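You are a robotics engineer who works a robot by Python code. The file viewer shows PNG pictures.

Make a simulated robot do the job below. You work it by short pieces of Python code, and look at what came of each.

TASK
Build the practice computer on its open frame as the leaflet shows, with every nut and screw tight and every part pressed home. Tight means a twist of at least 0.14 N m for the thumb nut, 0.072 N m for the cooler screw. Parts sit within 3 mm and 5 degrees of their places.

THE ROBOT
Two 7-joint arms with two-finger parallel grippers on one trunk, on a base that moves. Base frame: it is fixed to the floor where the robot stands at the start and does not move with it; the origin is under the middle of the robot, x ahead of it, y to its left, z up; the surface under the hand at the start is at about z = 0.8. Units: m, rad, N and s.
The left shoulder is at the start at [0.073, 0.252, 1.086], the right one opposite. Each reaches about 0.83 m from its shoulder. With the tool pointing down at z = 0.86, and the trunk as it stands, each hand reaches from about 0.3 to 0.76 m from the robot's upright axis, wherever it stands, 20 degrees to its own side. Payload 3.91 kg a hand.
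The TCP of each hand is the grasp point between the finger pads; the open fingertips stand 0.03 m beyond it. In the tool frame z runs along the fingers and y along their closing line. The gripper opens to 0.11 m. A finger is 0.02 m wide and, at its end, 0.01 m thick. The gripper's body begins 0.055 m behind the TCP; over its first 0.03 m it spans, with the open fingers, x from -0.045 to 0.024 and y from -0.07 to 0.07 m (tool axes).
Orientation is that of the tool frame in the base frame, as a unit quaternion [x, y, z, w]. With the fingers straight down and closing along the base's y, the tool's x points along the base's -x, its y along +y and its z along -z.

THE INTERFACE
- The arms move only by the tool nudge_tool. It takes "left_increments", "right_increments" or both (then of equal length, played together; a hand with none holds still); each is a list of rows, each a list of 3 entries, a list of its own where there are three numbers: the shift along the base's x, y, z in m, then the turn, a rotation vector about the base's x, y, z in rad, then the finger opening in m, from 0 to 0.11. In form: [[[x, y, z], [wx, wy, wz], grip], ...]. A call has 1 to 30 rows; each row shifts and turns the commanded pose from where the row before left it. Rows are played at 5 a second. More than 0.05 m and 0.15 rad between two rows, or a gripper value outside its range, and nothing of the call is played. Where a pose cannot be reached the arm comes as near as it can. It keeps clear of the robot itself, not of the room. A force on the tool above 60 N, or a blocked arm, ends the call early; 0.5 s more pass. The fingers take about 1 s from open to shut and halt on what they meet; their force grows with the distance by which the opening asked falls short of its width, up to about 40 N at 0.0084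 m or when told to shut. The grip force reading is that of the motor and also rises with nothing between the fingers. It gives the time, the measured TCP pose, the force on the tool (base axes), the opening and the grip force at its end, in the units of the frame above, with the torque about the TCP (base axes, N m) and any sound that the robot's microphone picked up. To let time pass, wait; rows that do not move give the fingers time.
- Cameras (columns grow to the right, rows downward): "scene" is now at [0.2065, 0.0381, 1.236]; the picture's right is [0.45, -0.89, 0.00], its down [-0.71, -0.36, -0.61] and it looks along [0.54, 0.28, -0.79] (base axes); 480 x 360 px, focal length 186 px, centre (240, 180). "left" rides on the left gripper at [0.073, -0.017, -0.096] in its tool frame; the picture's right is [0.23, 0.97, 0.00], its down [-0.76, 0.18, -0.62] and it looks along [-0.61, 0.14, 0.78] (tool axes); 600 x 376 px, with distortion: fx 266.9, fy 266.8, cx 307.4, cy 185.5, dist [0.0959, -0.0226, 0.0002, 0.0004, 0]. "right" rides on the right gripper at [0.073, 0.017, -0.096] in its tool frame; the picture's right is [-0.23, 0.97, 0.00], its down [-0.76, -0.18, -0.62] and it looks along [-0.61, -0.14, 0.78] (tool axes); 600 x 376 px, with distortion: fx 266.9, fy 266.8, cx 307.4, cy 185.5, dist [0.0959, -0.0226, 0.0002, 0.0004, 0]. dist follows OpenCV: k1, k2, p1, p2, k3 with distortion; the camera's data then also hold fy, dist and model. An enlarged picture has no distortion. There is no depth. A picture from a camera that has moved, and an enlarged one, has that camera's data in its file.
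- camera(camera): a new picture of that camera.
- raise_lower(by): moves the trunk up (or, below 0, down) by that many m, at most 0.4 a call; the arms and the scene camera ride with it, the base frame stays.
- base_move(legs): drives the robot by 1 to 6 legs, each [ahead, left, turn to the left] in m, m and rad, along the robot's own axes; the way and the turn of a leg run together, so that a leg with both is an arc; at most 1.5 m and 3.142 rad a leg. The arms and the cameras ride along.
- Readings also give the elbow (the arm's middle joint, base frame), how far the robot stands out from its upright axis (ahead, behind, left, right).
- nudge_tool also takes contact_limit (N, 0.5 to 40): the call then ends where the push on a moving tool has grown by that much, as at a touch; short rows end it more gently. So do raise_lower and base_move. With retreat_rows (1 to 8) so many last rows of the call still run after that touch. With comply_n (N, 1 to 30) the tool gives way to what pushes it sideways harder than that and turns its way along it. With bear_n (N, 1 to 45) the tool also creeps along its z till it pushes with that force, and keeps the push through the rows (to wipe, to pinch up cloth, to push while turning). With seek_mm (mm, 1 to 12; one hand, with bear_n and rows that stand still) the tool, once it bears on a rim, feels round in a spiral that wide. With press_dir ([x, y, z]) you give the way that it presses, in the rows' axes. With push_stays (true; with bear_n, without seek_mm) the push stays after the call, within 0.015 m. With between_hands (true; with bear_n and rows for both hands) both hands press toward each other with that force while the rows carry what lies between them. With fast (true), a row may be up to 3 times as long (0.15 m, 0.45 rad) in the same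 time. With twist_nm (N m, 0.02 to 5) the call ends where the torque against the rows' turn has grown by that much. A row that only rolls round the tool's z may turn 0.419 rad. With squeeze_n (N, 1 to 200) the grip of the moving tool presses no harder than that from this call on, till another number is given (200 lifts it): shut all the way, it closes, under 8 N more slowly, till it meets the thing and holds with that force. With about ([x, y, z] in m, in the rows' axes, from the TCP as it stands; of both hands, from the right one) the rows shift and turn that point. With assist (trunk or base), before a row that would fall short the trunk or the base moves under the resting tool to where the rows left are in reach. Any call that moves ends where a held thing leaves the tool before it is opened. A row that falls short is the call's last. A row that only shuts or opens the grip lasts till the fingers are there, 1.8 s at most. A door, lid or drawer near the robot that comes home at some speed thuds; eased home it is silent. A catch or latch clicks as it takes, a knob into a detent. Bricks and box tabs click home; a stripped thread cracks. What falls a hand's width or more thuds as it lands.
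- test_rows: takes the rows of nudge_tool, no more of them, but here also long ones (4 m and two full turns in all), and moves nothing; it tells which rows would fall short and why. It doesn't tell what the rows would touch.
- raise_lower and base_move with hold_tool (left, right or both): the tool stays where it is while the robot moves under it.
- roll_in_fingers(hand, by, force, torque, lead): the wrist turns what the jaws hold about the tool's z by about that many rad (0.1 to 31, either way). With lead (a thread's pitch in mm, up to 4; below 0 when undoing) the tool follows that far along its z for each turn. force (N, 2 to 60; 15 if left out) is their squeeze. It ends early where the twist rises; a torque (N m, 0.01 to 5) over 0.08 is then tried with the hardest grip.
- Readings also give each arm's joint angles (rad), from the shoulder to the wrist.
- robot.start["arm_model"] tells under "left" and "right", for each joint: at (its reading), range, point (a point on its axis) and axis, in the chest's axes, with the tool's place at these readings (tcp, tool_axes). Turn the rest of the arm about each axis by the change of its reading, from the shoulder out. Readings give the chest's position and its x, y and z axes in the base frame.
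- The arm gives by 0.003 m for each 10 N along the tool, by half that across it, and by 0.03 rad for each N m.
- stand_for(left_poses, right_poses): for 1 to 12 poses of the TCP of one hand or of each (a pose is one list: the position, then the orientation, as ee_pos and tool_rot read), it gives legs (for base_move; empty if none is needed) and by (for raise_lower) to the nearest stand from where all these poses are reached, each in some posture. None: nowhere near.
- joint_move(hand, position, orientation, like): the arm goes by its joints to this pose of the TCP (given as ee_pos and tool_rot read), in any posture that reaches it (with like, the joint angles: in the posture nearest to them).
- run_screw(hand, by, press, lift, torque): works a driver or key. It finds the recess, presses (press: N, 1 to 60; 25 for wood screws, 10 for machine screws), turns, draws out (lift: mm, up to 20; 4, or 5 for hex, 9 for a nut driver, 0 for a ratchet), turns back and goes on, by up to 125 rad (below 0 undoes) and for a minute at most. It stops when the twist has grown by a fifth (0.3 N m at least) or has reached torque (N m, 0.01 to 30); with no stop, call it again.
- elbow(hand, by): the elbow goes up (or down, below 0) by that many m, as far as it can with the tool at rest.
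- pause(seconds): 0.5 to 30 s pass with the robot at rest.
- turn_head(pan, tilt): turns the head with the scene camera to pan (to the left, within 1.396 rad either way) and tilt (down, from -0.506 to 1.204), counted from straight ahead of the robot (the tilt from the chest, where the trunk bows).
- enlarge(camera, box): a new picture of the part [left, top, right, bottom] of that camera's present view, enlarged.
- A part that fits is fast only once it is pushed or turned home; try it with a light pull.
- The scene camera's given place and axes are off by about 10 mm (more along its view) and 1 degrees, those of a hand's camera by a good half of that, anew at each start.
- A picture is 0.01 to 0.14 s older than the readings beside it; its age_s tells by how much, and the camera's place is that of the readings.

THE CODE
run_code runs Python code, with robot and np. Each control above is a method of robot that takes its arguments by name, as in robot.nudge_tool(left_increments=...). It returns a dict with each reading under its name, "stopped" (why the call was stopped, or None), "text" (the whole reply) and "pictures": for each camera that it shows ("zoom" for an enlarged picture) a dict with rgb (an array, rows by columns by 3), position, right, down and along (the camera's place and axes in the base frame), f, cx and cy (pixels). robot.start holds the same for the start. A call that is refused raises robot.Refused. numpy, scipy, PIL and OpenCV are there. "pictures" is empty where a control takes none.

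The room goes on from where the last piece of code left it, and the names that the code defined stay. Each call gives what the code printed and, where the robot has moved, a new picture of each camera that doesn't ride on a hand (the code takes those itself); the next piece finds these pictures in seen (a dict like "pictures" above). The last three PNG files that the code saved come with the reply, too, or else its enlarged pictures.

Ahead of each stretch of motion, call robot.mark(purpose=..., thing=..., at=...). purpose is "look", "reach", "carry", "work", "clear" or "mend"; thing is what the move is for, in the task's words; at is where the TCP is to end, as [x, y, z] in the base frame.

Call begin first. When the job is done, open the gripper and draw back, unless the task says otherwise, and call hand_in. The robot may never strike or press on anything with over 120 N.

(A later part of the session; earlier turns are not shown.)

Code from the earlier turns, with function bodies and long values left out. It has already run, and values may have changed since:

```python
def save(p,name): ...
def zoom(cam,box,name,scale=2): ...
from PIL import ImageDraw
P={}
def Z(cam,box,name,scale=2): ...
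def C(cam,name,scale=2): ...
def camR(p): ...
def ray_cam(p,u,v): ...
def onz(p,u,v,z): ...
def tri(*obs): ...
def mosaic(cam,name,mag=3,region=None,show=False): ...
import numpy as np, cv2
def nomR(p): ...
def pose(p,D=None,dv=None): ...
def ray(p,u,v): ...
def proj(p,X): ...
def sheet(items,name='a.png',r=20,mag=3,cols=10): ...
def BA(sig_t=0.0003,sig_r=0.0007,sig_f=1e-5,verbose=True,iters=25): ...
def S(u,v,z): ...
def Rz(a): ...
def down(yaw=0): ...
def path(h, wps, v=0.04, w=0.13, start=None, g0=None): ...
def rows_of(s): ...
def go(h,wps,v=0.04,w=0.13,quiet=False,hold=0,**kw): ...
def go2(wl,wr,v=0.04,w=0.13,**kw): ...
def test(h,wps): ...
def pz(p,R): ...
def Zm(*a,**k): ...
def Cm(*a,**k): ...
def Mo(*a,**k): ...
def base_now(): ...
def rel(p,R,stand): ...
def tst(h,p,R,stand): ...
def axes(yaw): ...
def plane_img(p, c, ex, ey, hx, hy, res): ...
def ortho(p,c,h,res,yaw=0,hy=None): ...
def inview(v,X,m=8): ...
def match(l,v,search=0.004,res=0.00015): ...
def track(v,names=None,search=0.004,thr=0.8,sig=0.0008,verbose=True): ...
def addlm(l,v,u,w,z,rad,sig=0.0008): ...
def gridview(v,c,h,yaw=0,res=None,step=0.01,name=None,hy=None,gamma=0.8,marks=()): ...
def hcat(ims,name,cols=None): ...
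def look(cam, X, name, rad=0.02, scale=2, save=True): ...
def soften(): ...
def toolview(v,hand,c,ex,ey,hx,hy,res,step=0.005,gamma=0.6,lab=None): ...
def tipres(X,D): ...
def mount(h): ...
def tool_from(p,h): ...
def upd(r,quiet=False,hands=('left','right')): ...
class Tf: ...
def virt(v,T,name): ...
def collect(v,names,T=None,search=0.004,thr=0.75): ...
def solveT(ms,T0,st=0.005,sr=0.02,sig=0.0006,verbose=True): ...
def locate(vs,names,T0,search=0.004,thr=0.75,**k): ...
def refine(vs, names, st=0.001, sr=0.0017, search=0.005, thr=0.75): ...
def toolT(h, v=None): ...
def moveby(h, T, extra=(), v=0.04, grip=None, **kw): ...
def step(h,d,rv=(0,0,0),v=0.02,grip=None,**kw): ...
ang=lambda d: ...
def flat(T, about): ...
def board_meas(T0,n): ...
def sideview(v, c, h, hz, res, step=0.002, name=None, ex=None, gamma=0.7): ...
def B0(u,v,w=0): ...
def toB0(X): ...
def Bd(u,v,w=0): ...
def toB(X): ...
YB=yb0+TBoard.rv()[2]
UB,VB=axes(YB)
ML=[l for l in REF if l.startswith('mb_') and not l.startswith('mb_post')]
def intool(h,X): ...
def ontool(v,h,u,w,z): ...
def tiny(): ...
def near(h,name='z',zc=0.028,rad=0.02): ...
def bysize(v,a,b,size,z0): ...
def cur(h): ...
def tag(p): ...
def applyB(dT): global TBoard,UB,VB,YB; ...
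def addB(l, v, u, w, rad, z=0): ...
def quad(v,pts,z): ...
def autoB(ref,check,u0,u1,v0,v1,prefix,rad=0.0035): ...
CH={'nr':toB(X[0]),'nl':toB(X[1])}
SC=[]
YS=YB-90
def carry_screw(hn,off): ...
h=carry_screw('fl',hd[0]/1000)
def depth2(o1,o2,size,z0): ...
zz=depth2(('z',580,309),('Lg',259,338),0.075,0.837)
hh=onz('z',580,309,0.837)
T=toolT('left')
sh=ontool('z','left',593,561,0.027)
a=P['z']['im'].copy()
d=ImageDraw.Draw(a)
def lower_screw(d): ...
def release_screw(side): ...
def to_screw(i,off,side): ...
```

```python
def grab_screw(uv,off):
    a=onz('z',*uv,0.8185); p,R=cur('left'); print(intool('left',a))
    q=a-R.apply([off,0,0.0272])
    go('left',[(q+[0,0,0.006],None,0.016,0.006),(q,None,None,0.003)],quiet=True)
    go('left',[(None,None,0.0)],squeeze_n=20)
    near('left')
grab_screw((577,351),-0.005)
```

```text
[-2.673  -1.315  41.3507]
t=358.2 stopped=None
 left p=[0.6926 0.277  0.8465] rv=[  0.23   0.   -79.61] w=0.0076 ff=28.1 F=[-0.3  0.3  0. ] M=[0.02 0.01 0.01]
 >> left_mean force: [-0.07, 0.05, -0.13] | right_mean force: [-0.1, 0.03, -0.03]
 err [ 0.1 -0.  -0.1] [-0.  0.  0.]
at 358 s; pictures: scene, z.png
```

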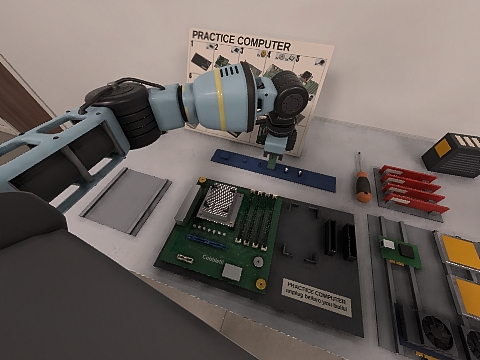

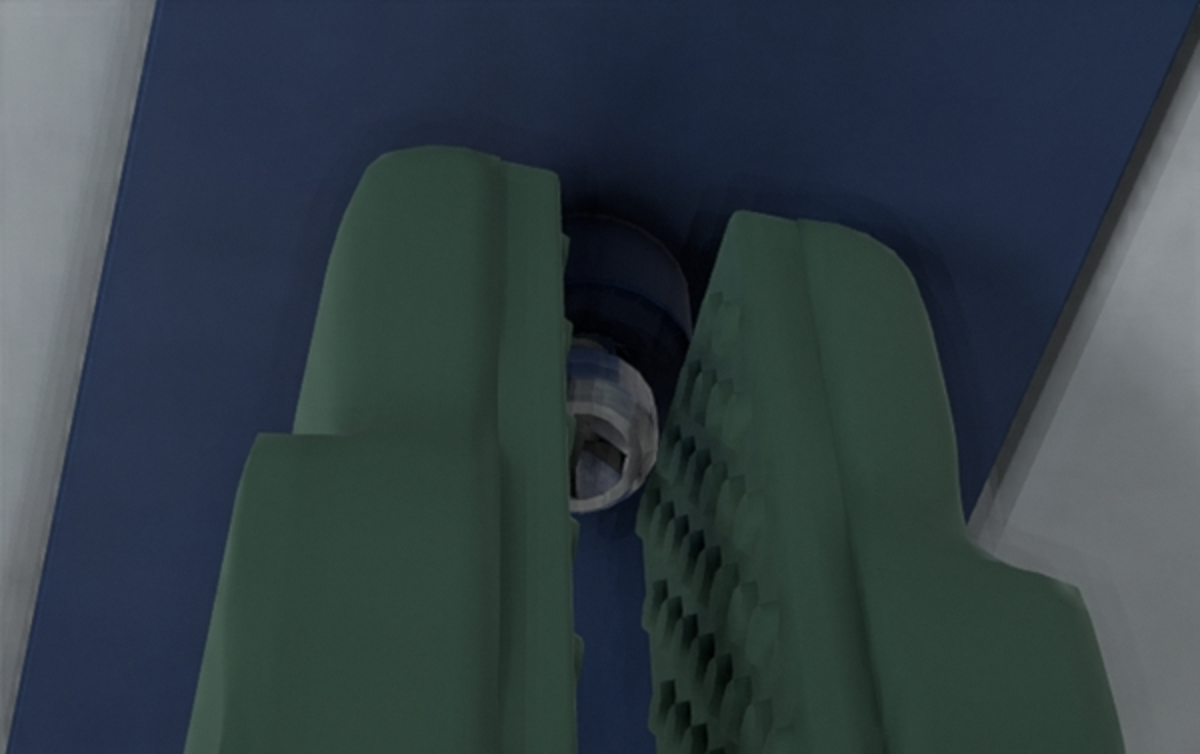

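```python
hd=intool('left',ontool('z','left',578,457,0.0275)); print(hd)
h=carry_screw('nl',hd[0]/1000)
```

```text
[-4.9733 -0.1788 27.5   ]
t=362.1 stopped=None
 left p=[0.4546 0.3713 0.888 ] rv=[ -0.01  -0.02 -79.55] w=0.0076 ff=27.9 F=[ 0.2  0.3 -0.1] M=[-0.01  0.   -0.03]
 err [-0.3 -0.5 -1. ] [-0.02 -0.01 -0.12]
refine 61:left n 22 med 0.43 out [] [ 1.5  0.5  0.3  3.3  0.6 -0.3]
at 362 s; pictures: scene, z.png
```

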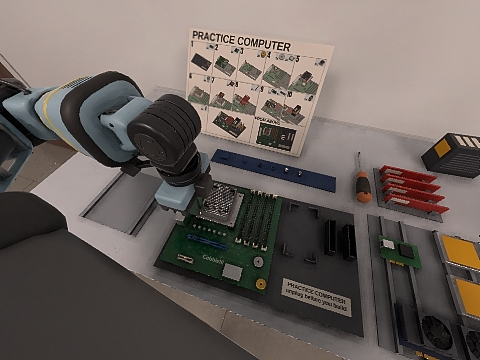

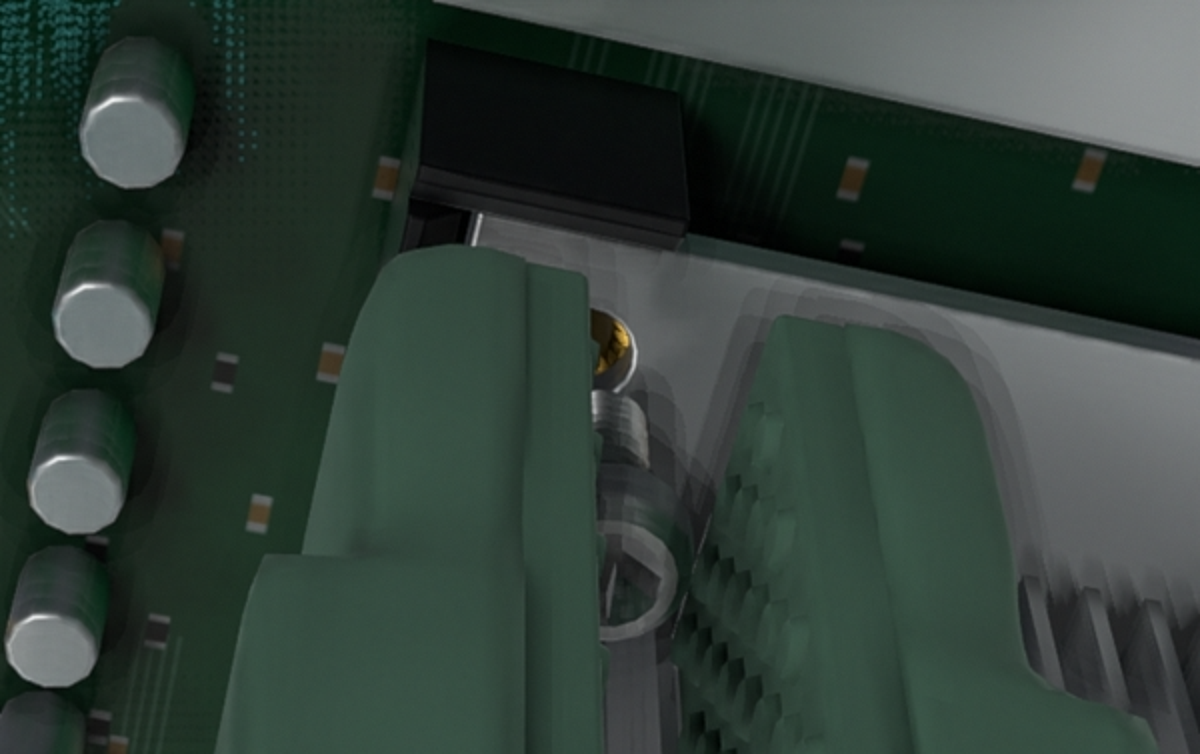

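```python
hh=onz('z',585,356,0.837); T=toolT('left'); sh=ontool('z','left',610,580,0.0275); print(T.inv()(sh)*1000,(hh-sh)*1000,(hh-h)*1000)
lower_screw(((hh+h)/2-sh)[:2])
```

```text
[-4.9669 -0.1047 27.5   ] [ -0.6351  -0.8993 -23.5748] [ 0.2669 -0.026  -0.0751]
t=364.7 stopped=stopped in row 11 (left hand): the force on the tool changed by as much as was asked; the commanded pose now lies on the row's line, as far along as the tool got
 left p=[0.4539 0.3719 0.8746] rv=[ -0.32   0.19 -79.63] w=0.0076 ff=28.3 F=[-0.9 -0.2  0.2] M=[0.   0.04 0.01]
 >> stopped in row 11 (left hand): the force on the tool changed by as much as was asked; the commanded pose now lies on the row's line, as far along as the tool got
 err [-0.   1.5  6.7] [-0.1   0.33 -0.08]
refine 62:left n 18 med 0.37 out [] [ 1.1 -0.5  0.4  3.1  0.2  0.2]
[0.455  0.3718 0.8748]
at 365 s; pictures: scene, z.png
```

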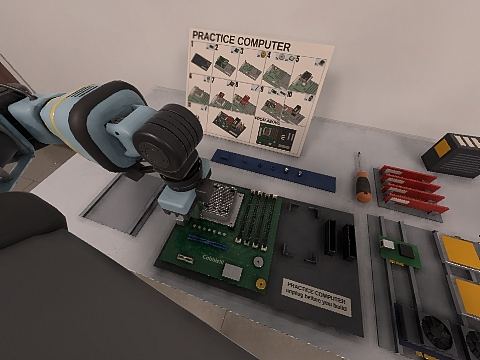

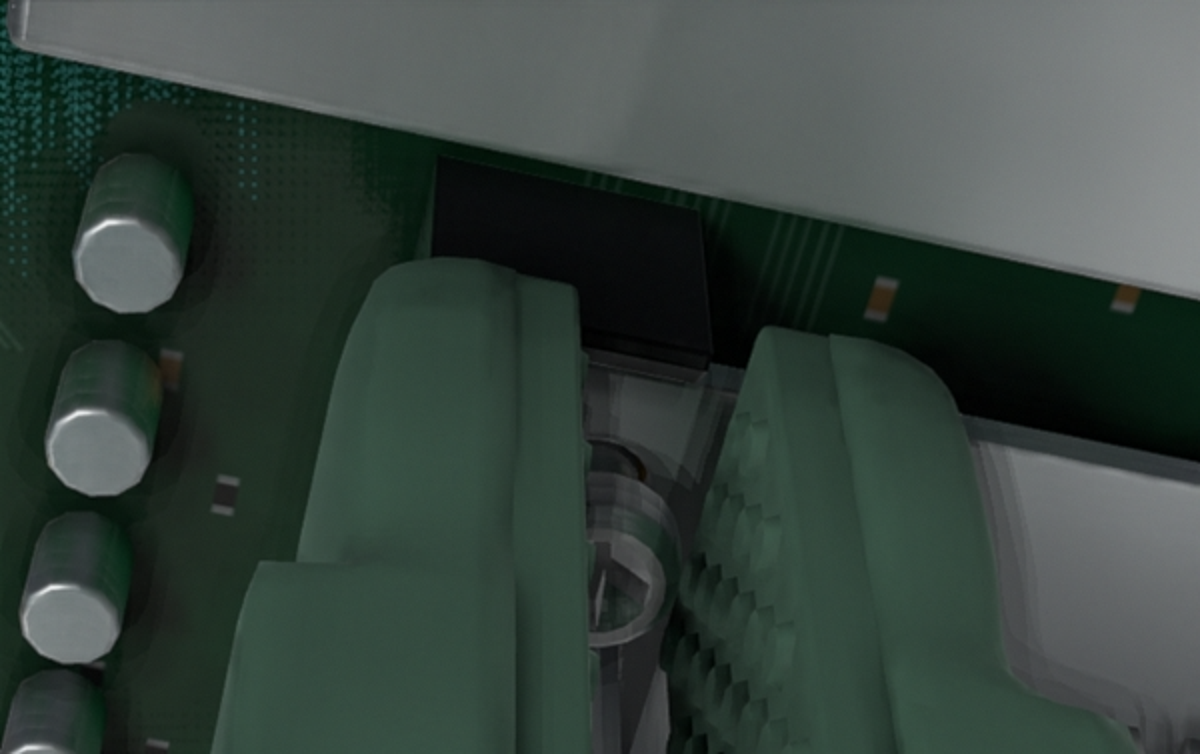

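```python
release_screw(1); to_screw(2,0.005,1)
```

```text
t=369.9 stopped=None
 left p=[0.7028 0.2275 0.8602] rv=[  0.11  -0.03 -79.2 ] w=0.0157 ff=0.1 F=[ 0.7 -0.1 -0.5] M=[0.   0.02 0.02]
 err [ 0.3  1.  -1.3] [ 0.06 -0.09  0.23]
at 370 s; pictures: scene, zp.png, z.png
```

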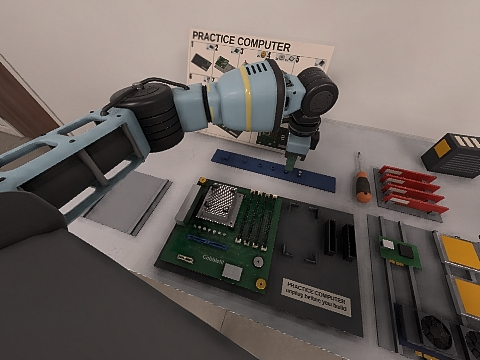

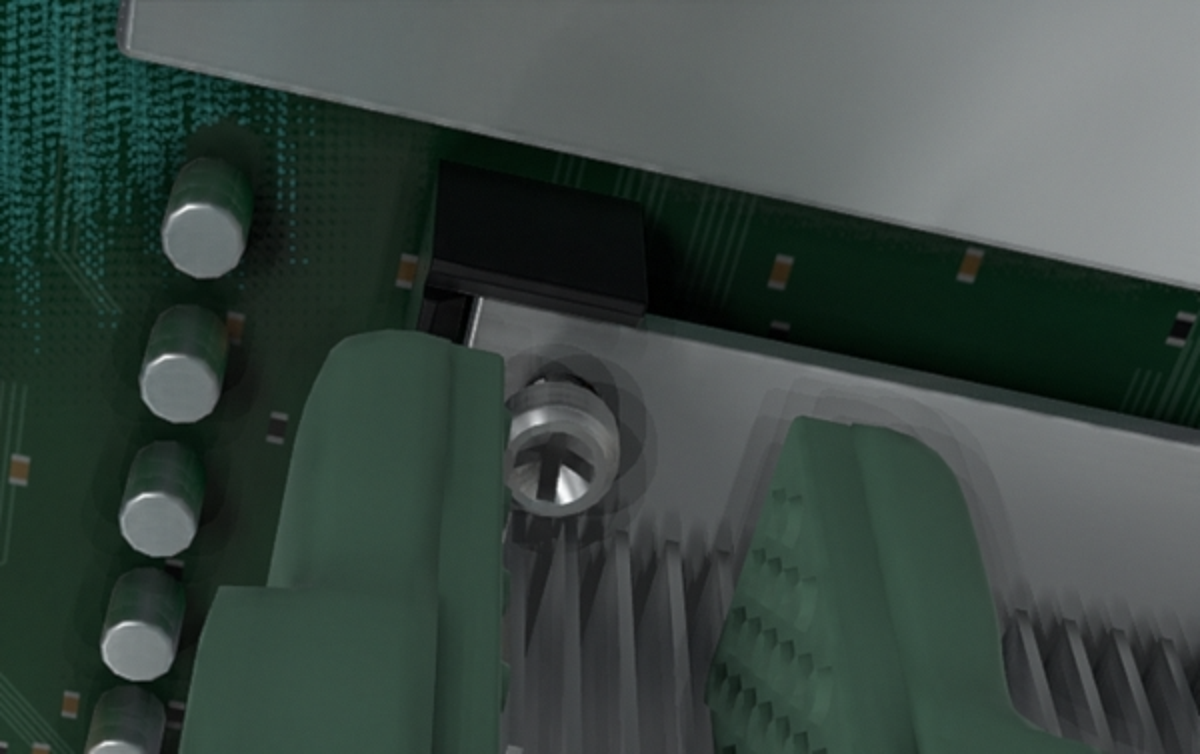

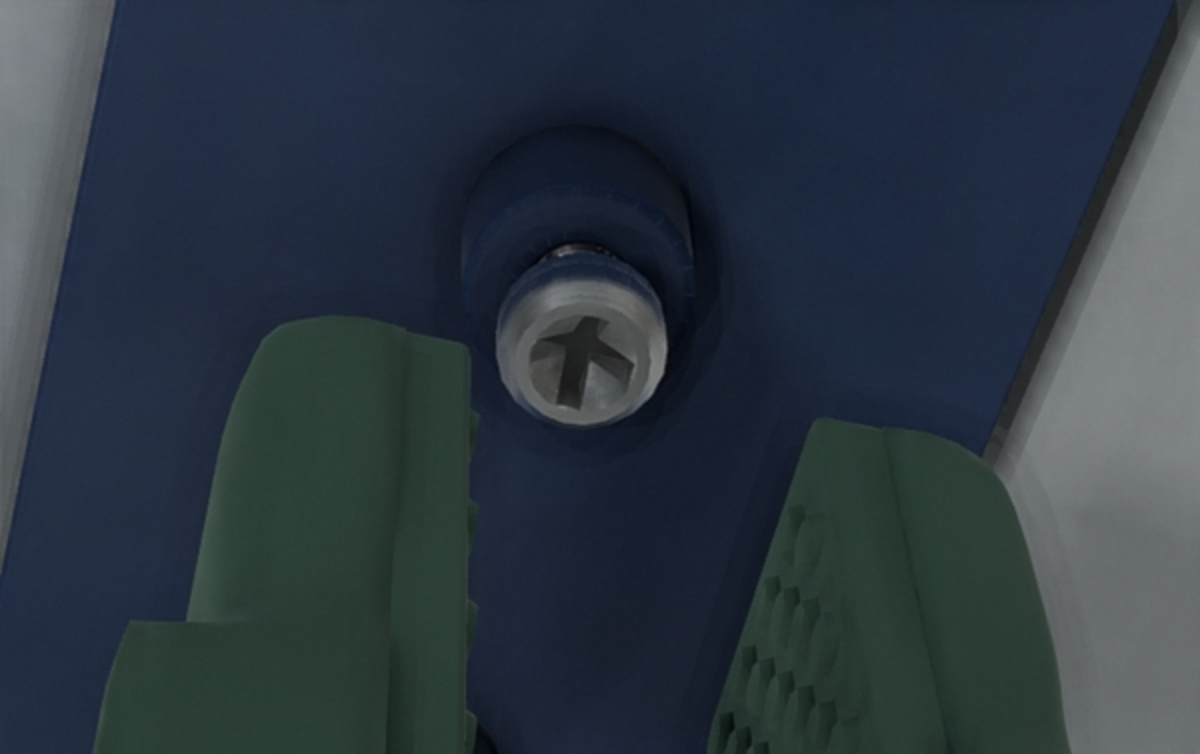

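```python
grab_screw((582,364),0.005); look('right',SC[2],'zr',0.02)
```

```text
[ 4.3555 -1.5693 41.703 ]
t=372.0 stopped=None
 left p=[0.7012 0.2271 0.8458] rv=[  0.12   0.08 -79.09] w=0.0079 ff=28.5 F=[-0.6  0.4 -0.4] M=[ 0.01 -0.05 -0.01]
 >> left_mean force: [-0.09, 0.18, 0.15] | right_mean force: [-0.14, -0.12, -0.01]
 err [ 0.   0.1 -0. ] [ 0. -0.  0.]
at 372 s; pictures: scene, z.png, zr.png
```

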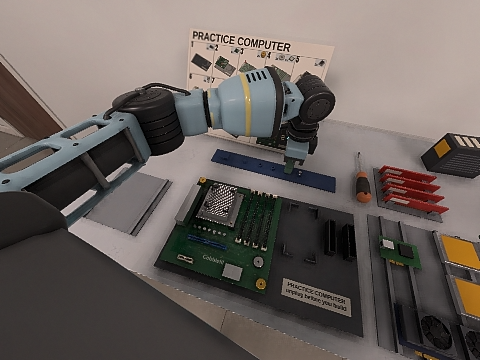

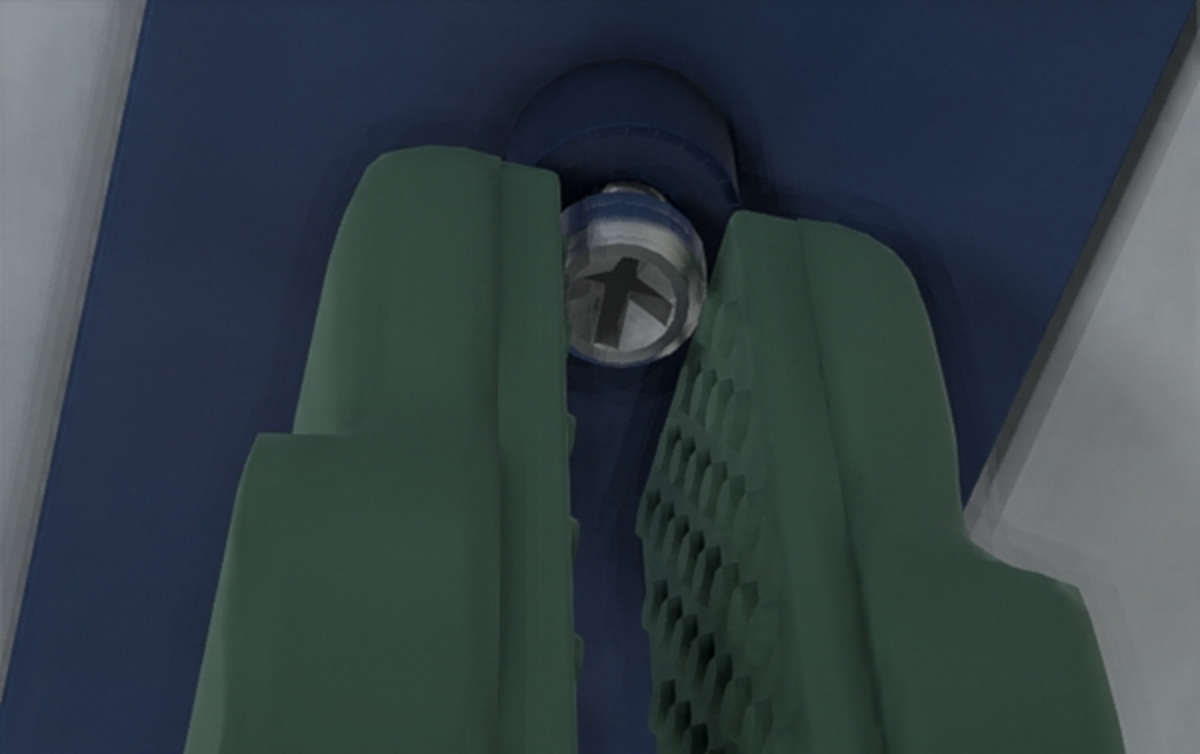

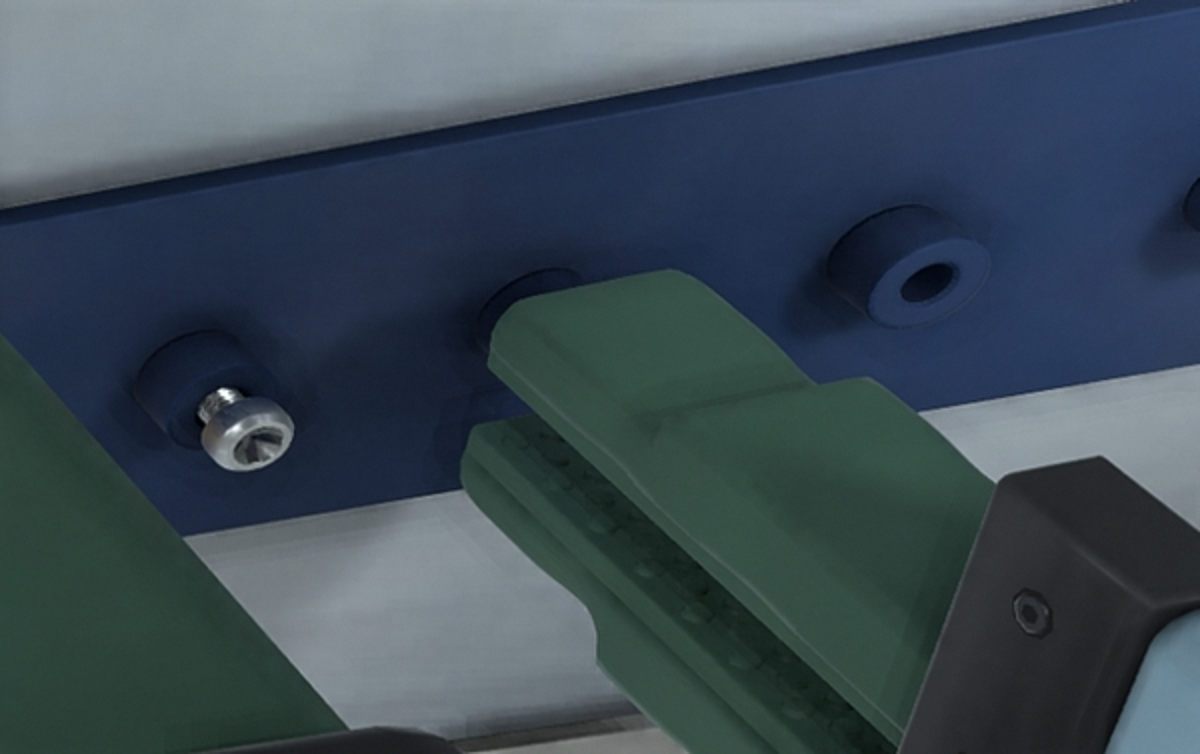

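```python
hd=intool('left',ontool('z','left',619,303,0.0273)); print(hd)
h=carry_screw('nr',hd[0]/1000); P['Lg']['im'].save('a.png')
```

```text
[ 4.9649 -0.4264 27.3   ]
t=375.8 stopped=None
 left p=[0.4712 0.2865 0.8877] rv=[  0.2    0.17 -79.2 ] w=0.0079 ff=29.1 F=[-0.5 -0.4  0.1] M=[-0.03  0.01 -0.02]
 err [ 0.9 -0.8 -1.3] [0.24 0.01 0.23]
refine 67:left n 24 med 0.62 out [] [0.7 0.9 0.9 1.4 1.  0.1]
at 376 s; pictures: scene, z.png, a.png
```

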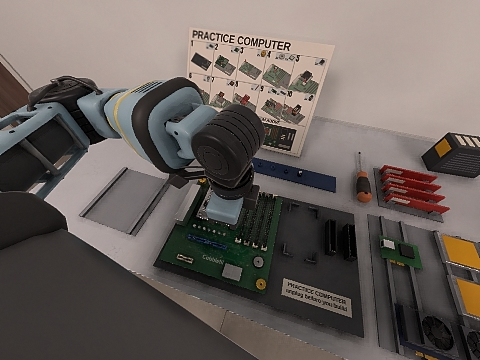

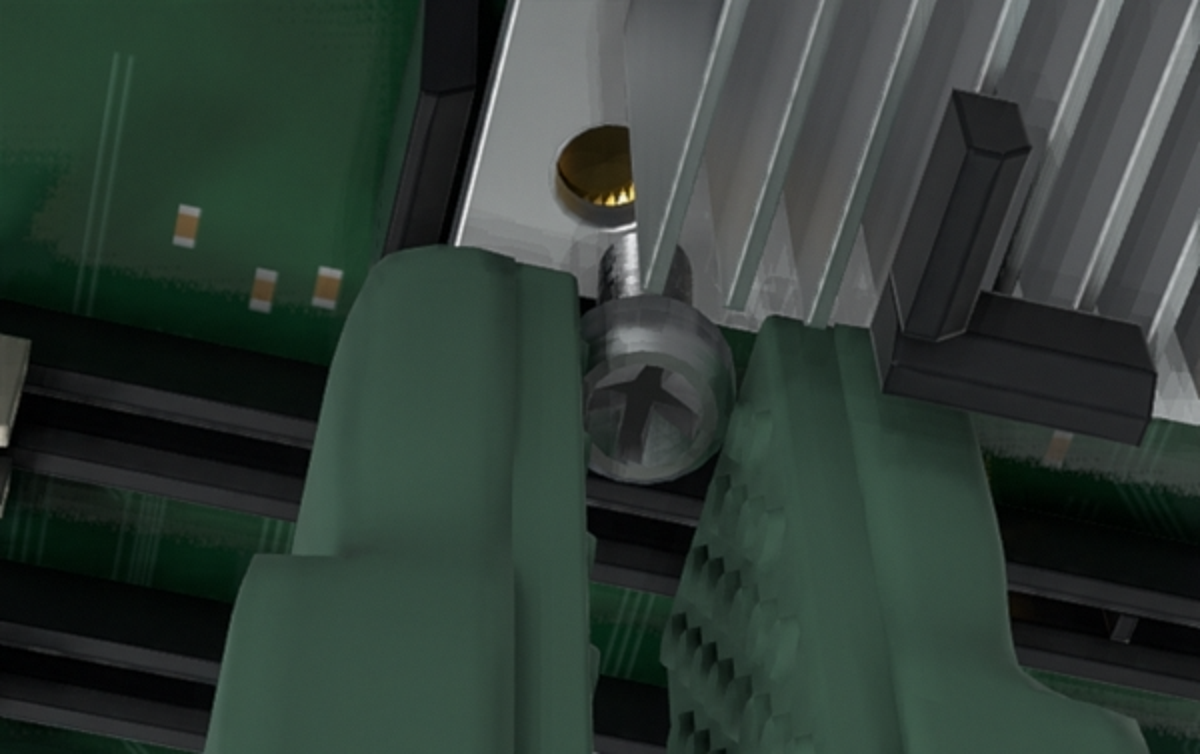

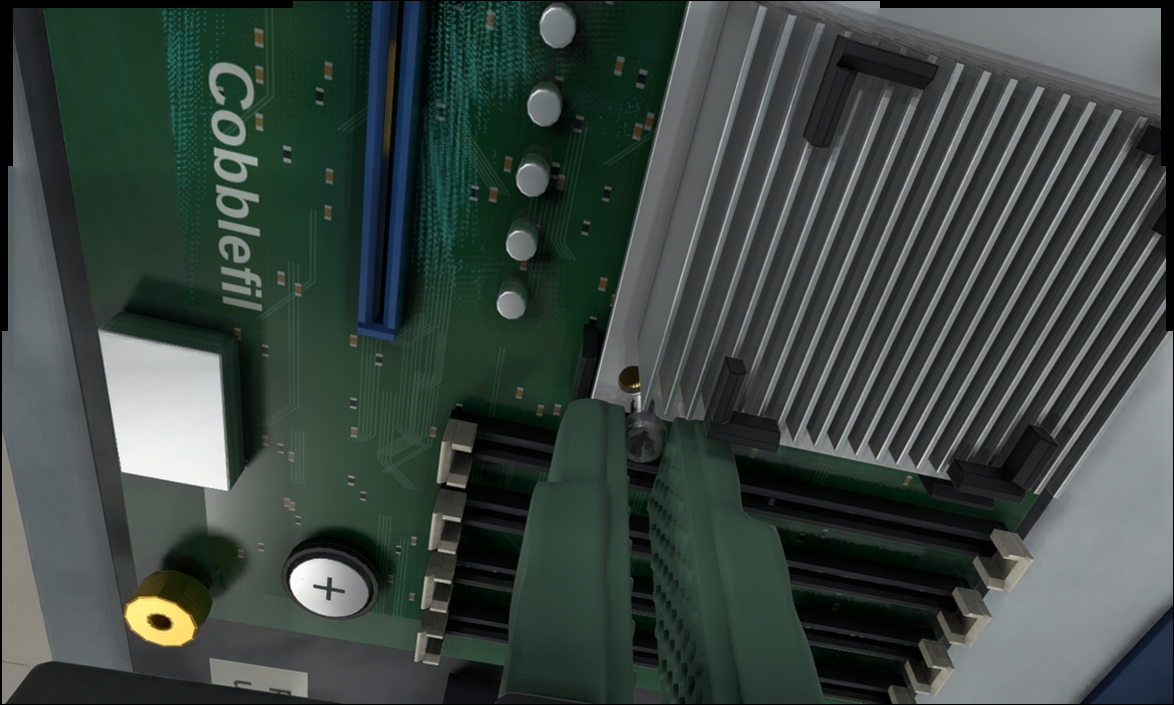

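```python
hh=onz('z',611,177,0.837); T=toolT('left'); sh=ontool('z','left',642,414,0.0273); print(T.inv()(sh)*1000,(hh-sh)*1000,(hh-h)*1000)
for zt in(0.036,0.04): print(T.inv()(ontool('z','left',646,285,zt))*1000)
print(proj('z',T(T.inv()(sh)*[1,1,0]+[0,0,0.042])))
lower_screw(((hh+h)/2-sh)[:2])
```

```text
[ 4.975  -0.4394 27.3   ] [ -1.1038   0.1806 -24.196 ] [ 0.0614  0.0309 -0.0751]
[ 7.2705 -0.5452 36.    ]
[ 5.1987  0.1124 40.    ]
[633.466  268.0931]
t=377.7 stopped=stopped in row 7 (left hand): the force on the tool changed by as much as was asked; the commanded pose now lies on the row's line, as far along as the tool got
 left p=[0.4689 0.287  0.8827] rv=[  0.18   0.04 -79.06] w=0.0079 ff=28.5 F=[ 0.4 -0.2  0.4] M=[0.04 0.   0.01]
 >> stopped in row 7 (left hand): the force on the tool changed by as much as was asked; the commanded pose now lies on the row's line, as far along as the tool got
 err [-1.2  0.4 15.5] [-0.09 -0.09  0.14]
refine 68:left n 27 med 0.76 out [] [ 1.3 -0.2 -0.3  3.8  0.9 -2.2]
[0.47   0.2871 0.8821]
at 378 s; pictures: scene, z.png
```

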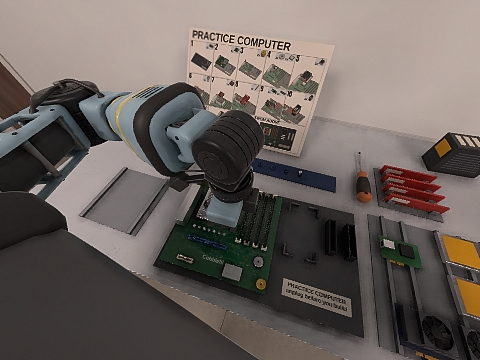

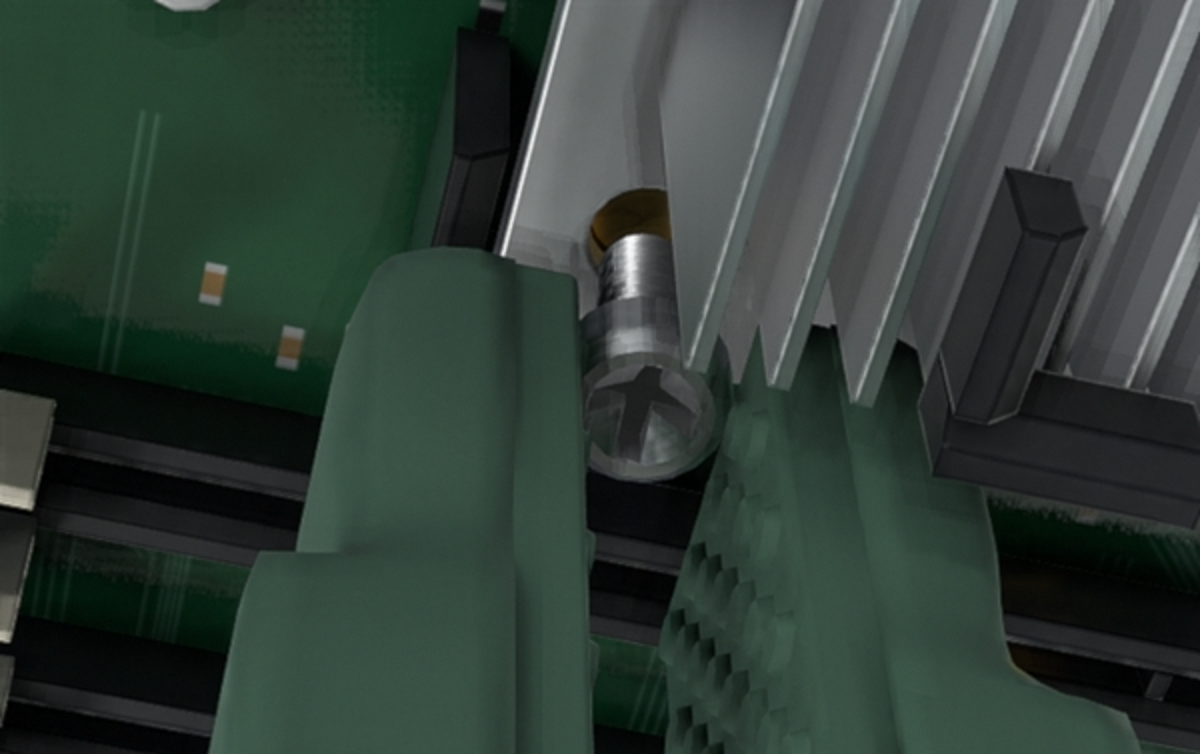

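```python
p,R=cur('left'); q=p+0.0015*VB
r=go('left',[(p+[0,0,0.0006]+0.0007*VB,None,None),(q+[0,0,0.0004],None,None),(q+[0,0,-0.003],None,None,0.001),(q+[0,0,-0.012]-0.001*VB,None,None,0.0012)],contact_limit=3.5)
Mo('left','Lg',3,(100,0,500,240)); refine(['Lg'],ML,thr=0.75,search=0.003); near('left',zc=0.04); print(toolT('left').t)
```

```text
t=380.1 stopped=stopped in row 9 (left hand): the force on the tool changed by as much as was asked; the commanded pose now lies on the row's line, as far along as the tool got
 left p=[0.4683 0.2875 0.879 ] rv=[  0.05  -0.01 -79.22] w=0.0079 ff=28.6 F=[-0.4 -0.9 -0.2] M=[-0.02  0.04 -0.01]
 >> stopped in row 9 (left hand): the force on the tool changed by as much as was asked; the commanded pose now lies on the row's line, as far along as the tool got
 err [-0.5  0.   8.3] [-0.12  0.04 -0.16]
refine 69:left n 26 med 0.59 out [] [ 1.7  0.1 -0.5  6.   1.5  0.3]
[0.4699 0.2882 0.878 ]
at 380 s; pictures: scene, z.png
```

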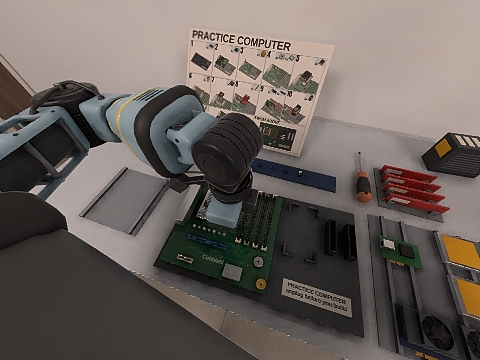

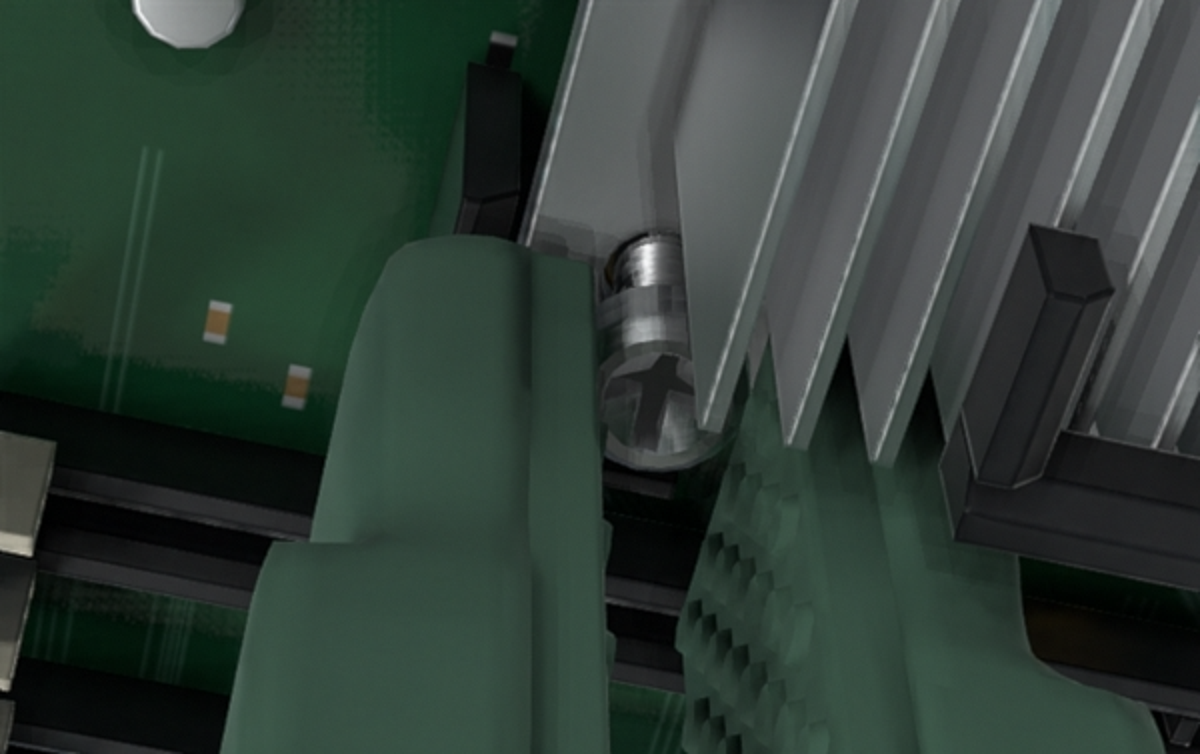

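```python
T=toolT('left'); sh=ontool('z','left',658,403,0.0273); print((sh-h)*1000,(onz('z',660,284,0.837)-h)*1000)
p,R=cur('left'); q=p-0.0006*VB
r=go('left',[(q,None,None),(q+[0,0,-0.008],None,None,0.001)],contact_limit=4.5)
Mo('left','Lg',3,(100,0,500,240)); refine(['Lg'],ML,thr=0.75,search=0.003); near('left',zc=0.04); print(toolT('left').t)
```

```text
[-0.7579  0.5141 13.6664] [ 0.1318 -0.0904 -0.0751]
t=382.3 stopped=stopped in row 8 (left hand): the force on the tool changed by as much as was asked; the commanded pose now lies on the row's line, as far along as the tool got
 left p=[0.4685 0.2878 0.8737] rv=[  0.17   0.03 -79.18] w=0.0079 ff=28.1 F=[-1.3 -0.6 -0.1] M=[ 0.    0.02 -0.02]
 >> stopped in row 8 (left hand): the force on the tool changed by as much as was asked; the commanded pose now lies on the row's line, as far along as the tool got
 err [0.  0.9 2.7] [ 0.11 -0.04  0.04]
refine 70:left n 26 med 0.6 out [] [ 1.4 -0.2  0.1  4.5  1.5  0.1]
[0.4698 0.288  0.8735]
at 382 s; pictures: scene, z.png
```

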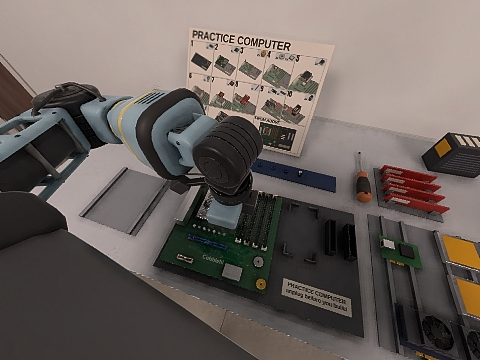

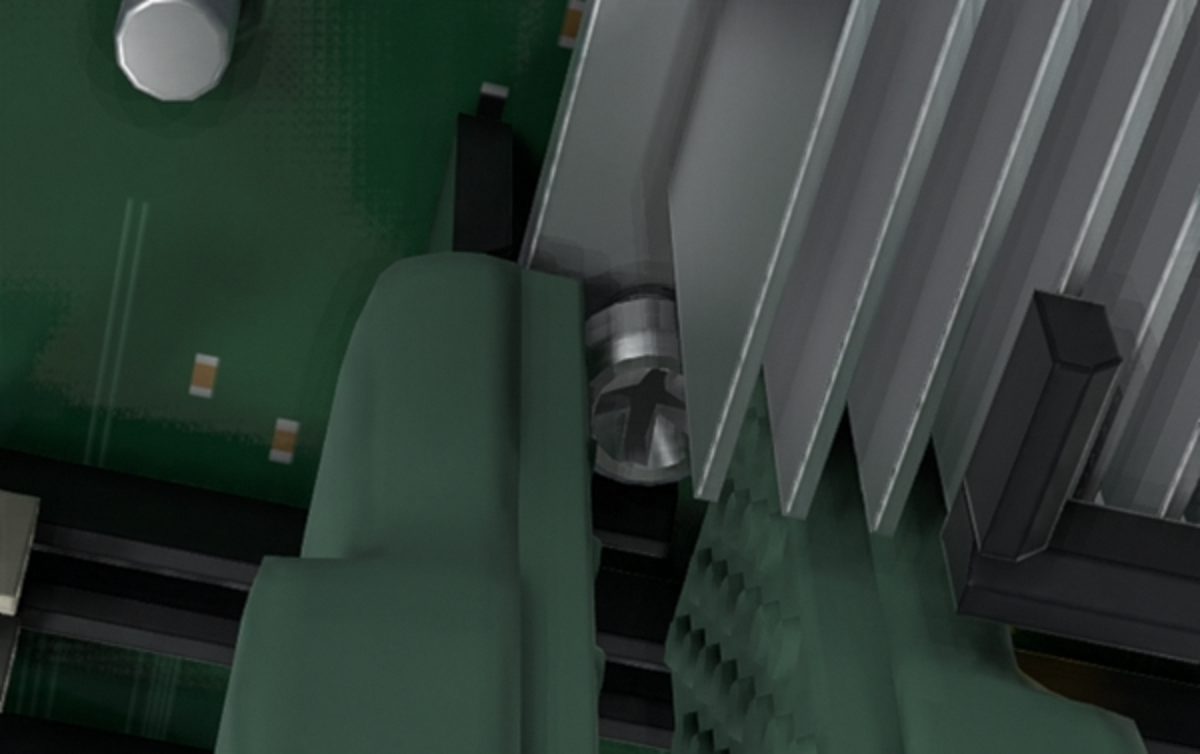

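```python
release_screw(-1)
YS=YB+90
s0=SC[3]; q=s0-down(YS).apply([-0.005,0,0]); p,R=cur('left'); hq=Bd(*CH['fr'])-down(YS).apply([-0.005,0,0])
wp=[(p+[0,0,0.022]-0.002*VB,None,None,0.022),((p+q)/2*[1,1,0]+[0,0,0.92],down(YB),None),(q+[-0.005,0,0.075],down(YS),None),(q+[0,0,0.043],None,None,0.012)]
t=test('left',wp+[(q+[0,0,0.027],None,None),(q+[0,0,0.09],None,None),(hq+[0,0,0.09],None,None),(hq+[0,0,0.035],None,None)]); print(t)
if t.startswith('every'):
    robot.mark(purpose='reach',thing='cooler screw',at=(q+[0,0,0.027]).tolist())
    go('left',wp,w=0.149); look('left',s0,'z',0.02)
```

```text
every row is in reach
t=390.3 stopped=None
 left p=[0.7086 0.1888 0.8605] rv=[  0.35   0.15 100.62] w=0.0155 ff=0.0 F=[ 0.3 -0.2 -0.8] M=[-0.01  0.   -0.05]
 err [ 0.1  1.8 -1. ] [0.09 0.32 0.05]
at 390 s; pictures: scene, zp.png, z.png
```

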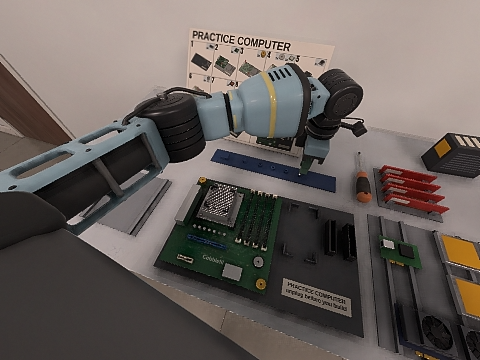

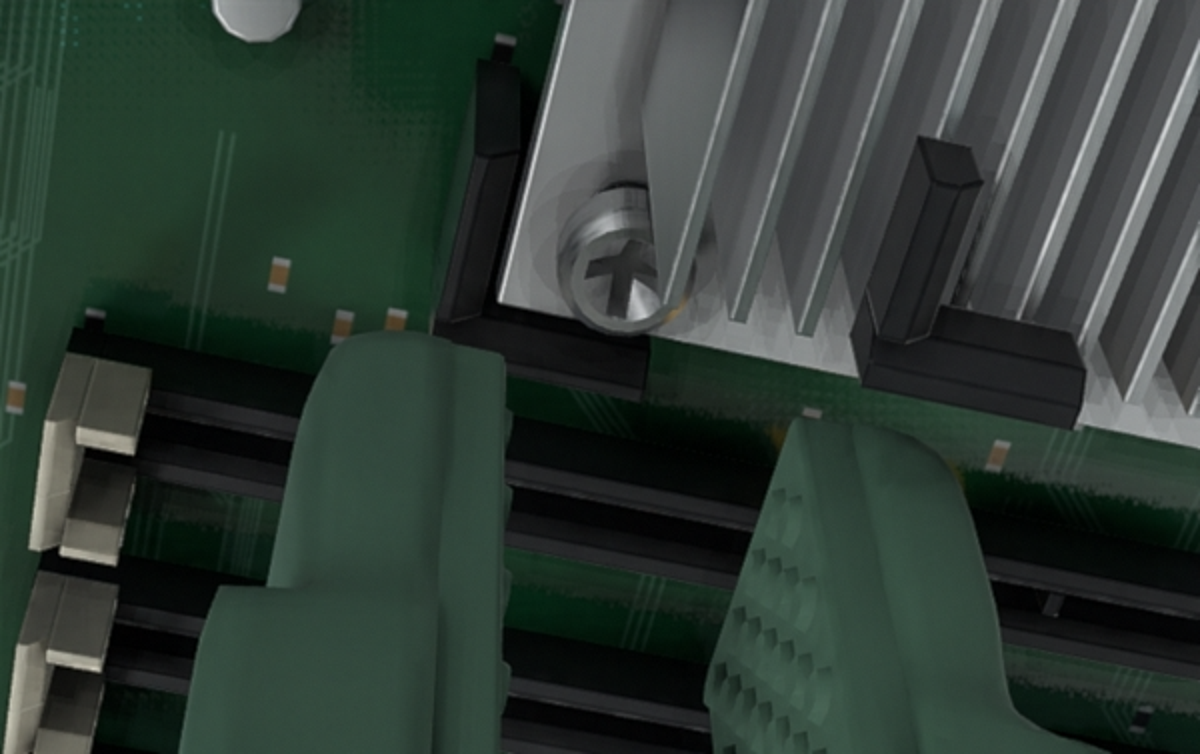

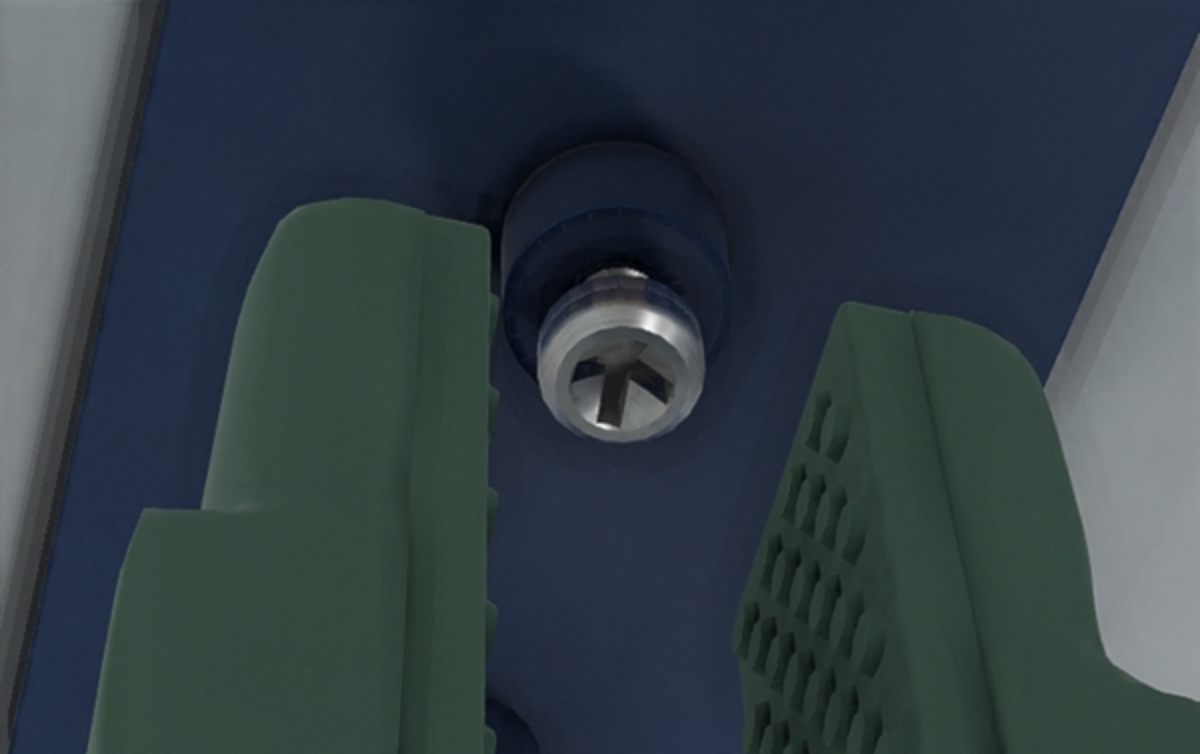

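```python
grab_screw((622,383),-0.005); P['z']['im'].save('zp.png')
h=carry_screw('fr',-0.005)
```

```text
[-3.4222  1.3404 41.9711]
t=392.1 stopped=None
 left p=[0.7071 0.1874 0.8456] rv=[  0.34   0.15 100.62] w=0.0078 ff=30.1 F=[0.3 0.7 1.1] M=[-0.03 -0.01 -0.01]
 >> left_mean force: [0.25, 0.03, -0.08] | right_mean force: [-0.19, 0.01, 0.19]
 err [-0.   0.1  0.1] [ 0.01 -0.    0.01]
t=396.5 stopped=None
 left p=[0.5429 0.301  0.89  ] rv=[ -0.04  -0.05 100.61] w=0.0078 ff=29.8 F=[ 0.6 -0.3 -0.4] M=[ 0.02 -0.02  0.  ]
 err [-1.2  0.4  1. ] [ 0.01 -0.06  0.04]
no landmarks
at 396 s; pictures: scene, zp.png, z.png
```

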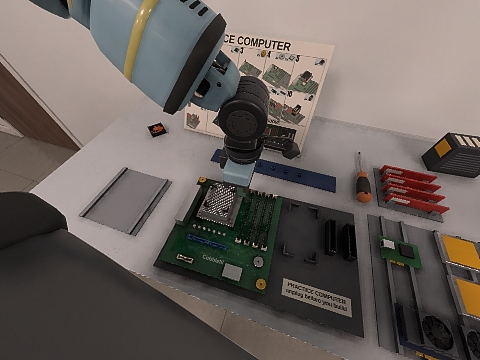

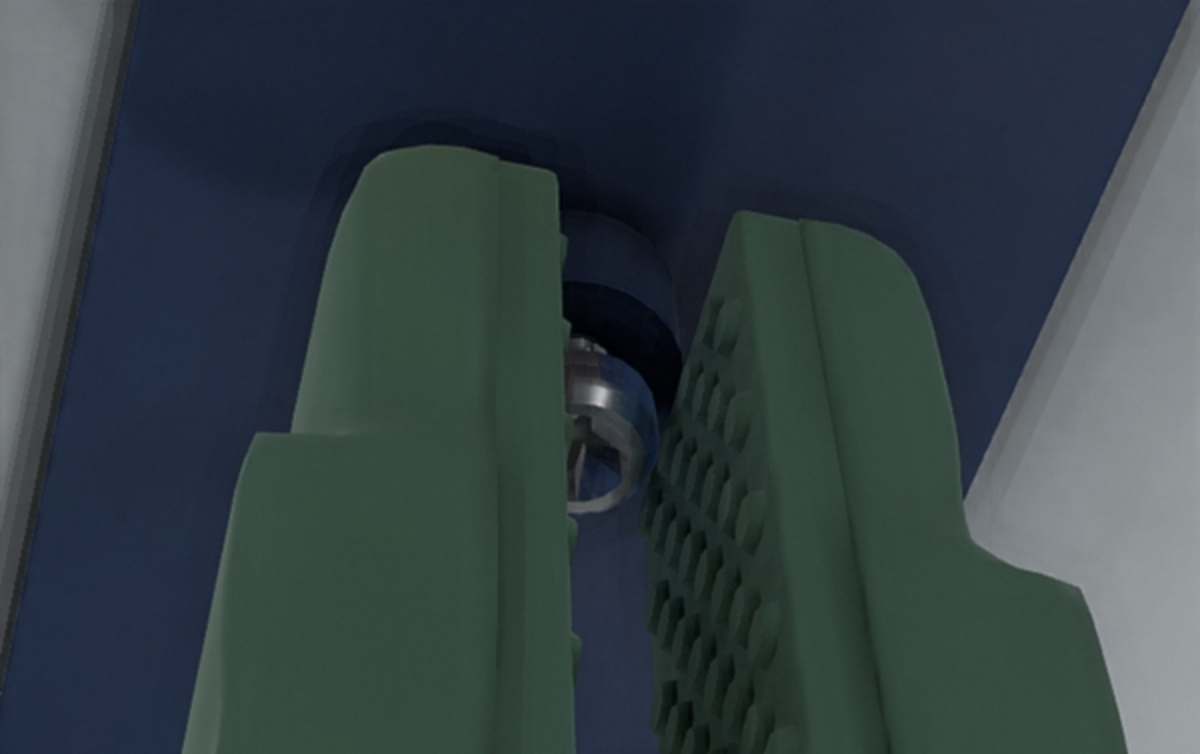

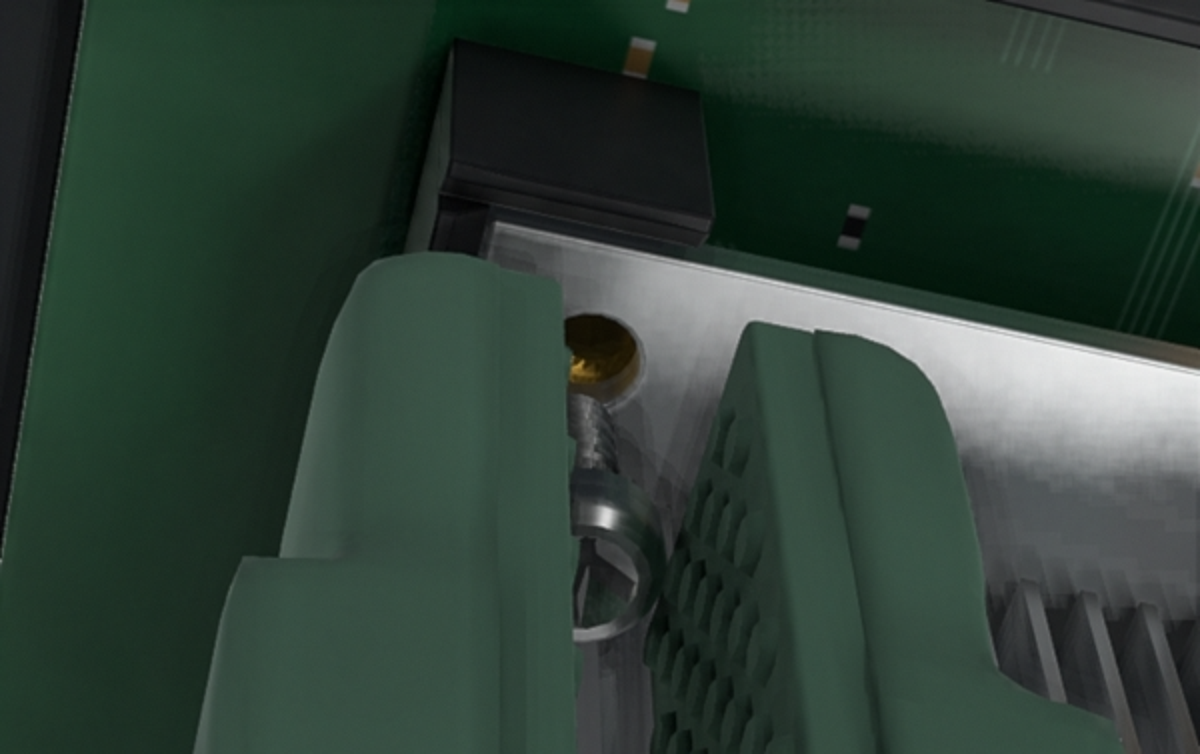

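```python
hh=onz('z',592,360,0.837); T=toolT('left'); sh=ontool('z','left',582,584,0.0272); print(T.inv()(sh)*1000,(hh-sh)*1000,(hh-h)*1000)
P['Lg']['im'].save('a.png')
```

```text
[-4.8912 -0.1945 27.2   ] [ -1.6612   1.1599 -25.7582] [-2.5301  0.9976 -0.0751]
at 396 s; pictures: a.png
```

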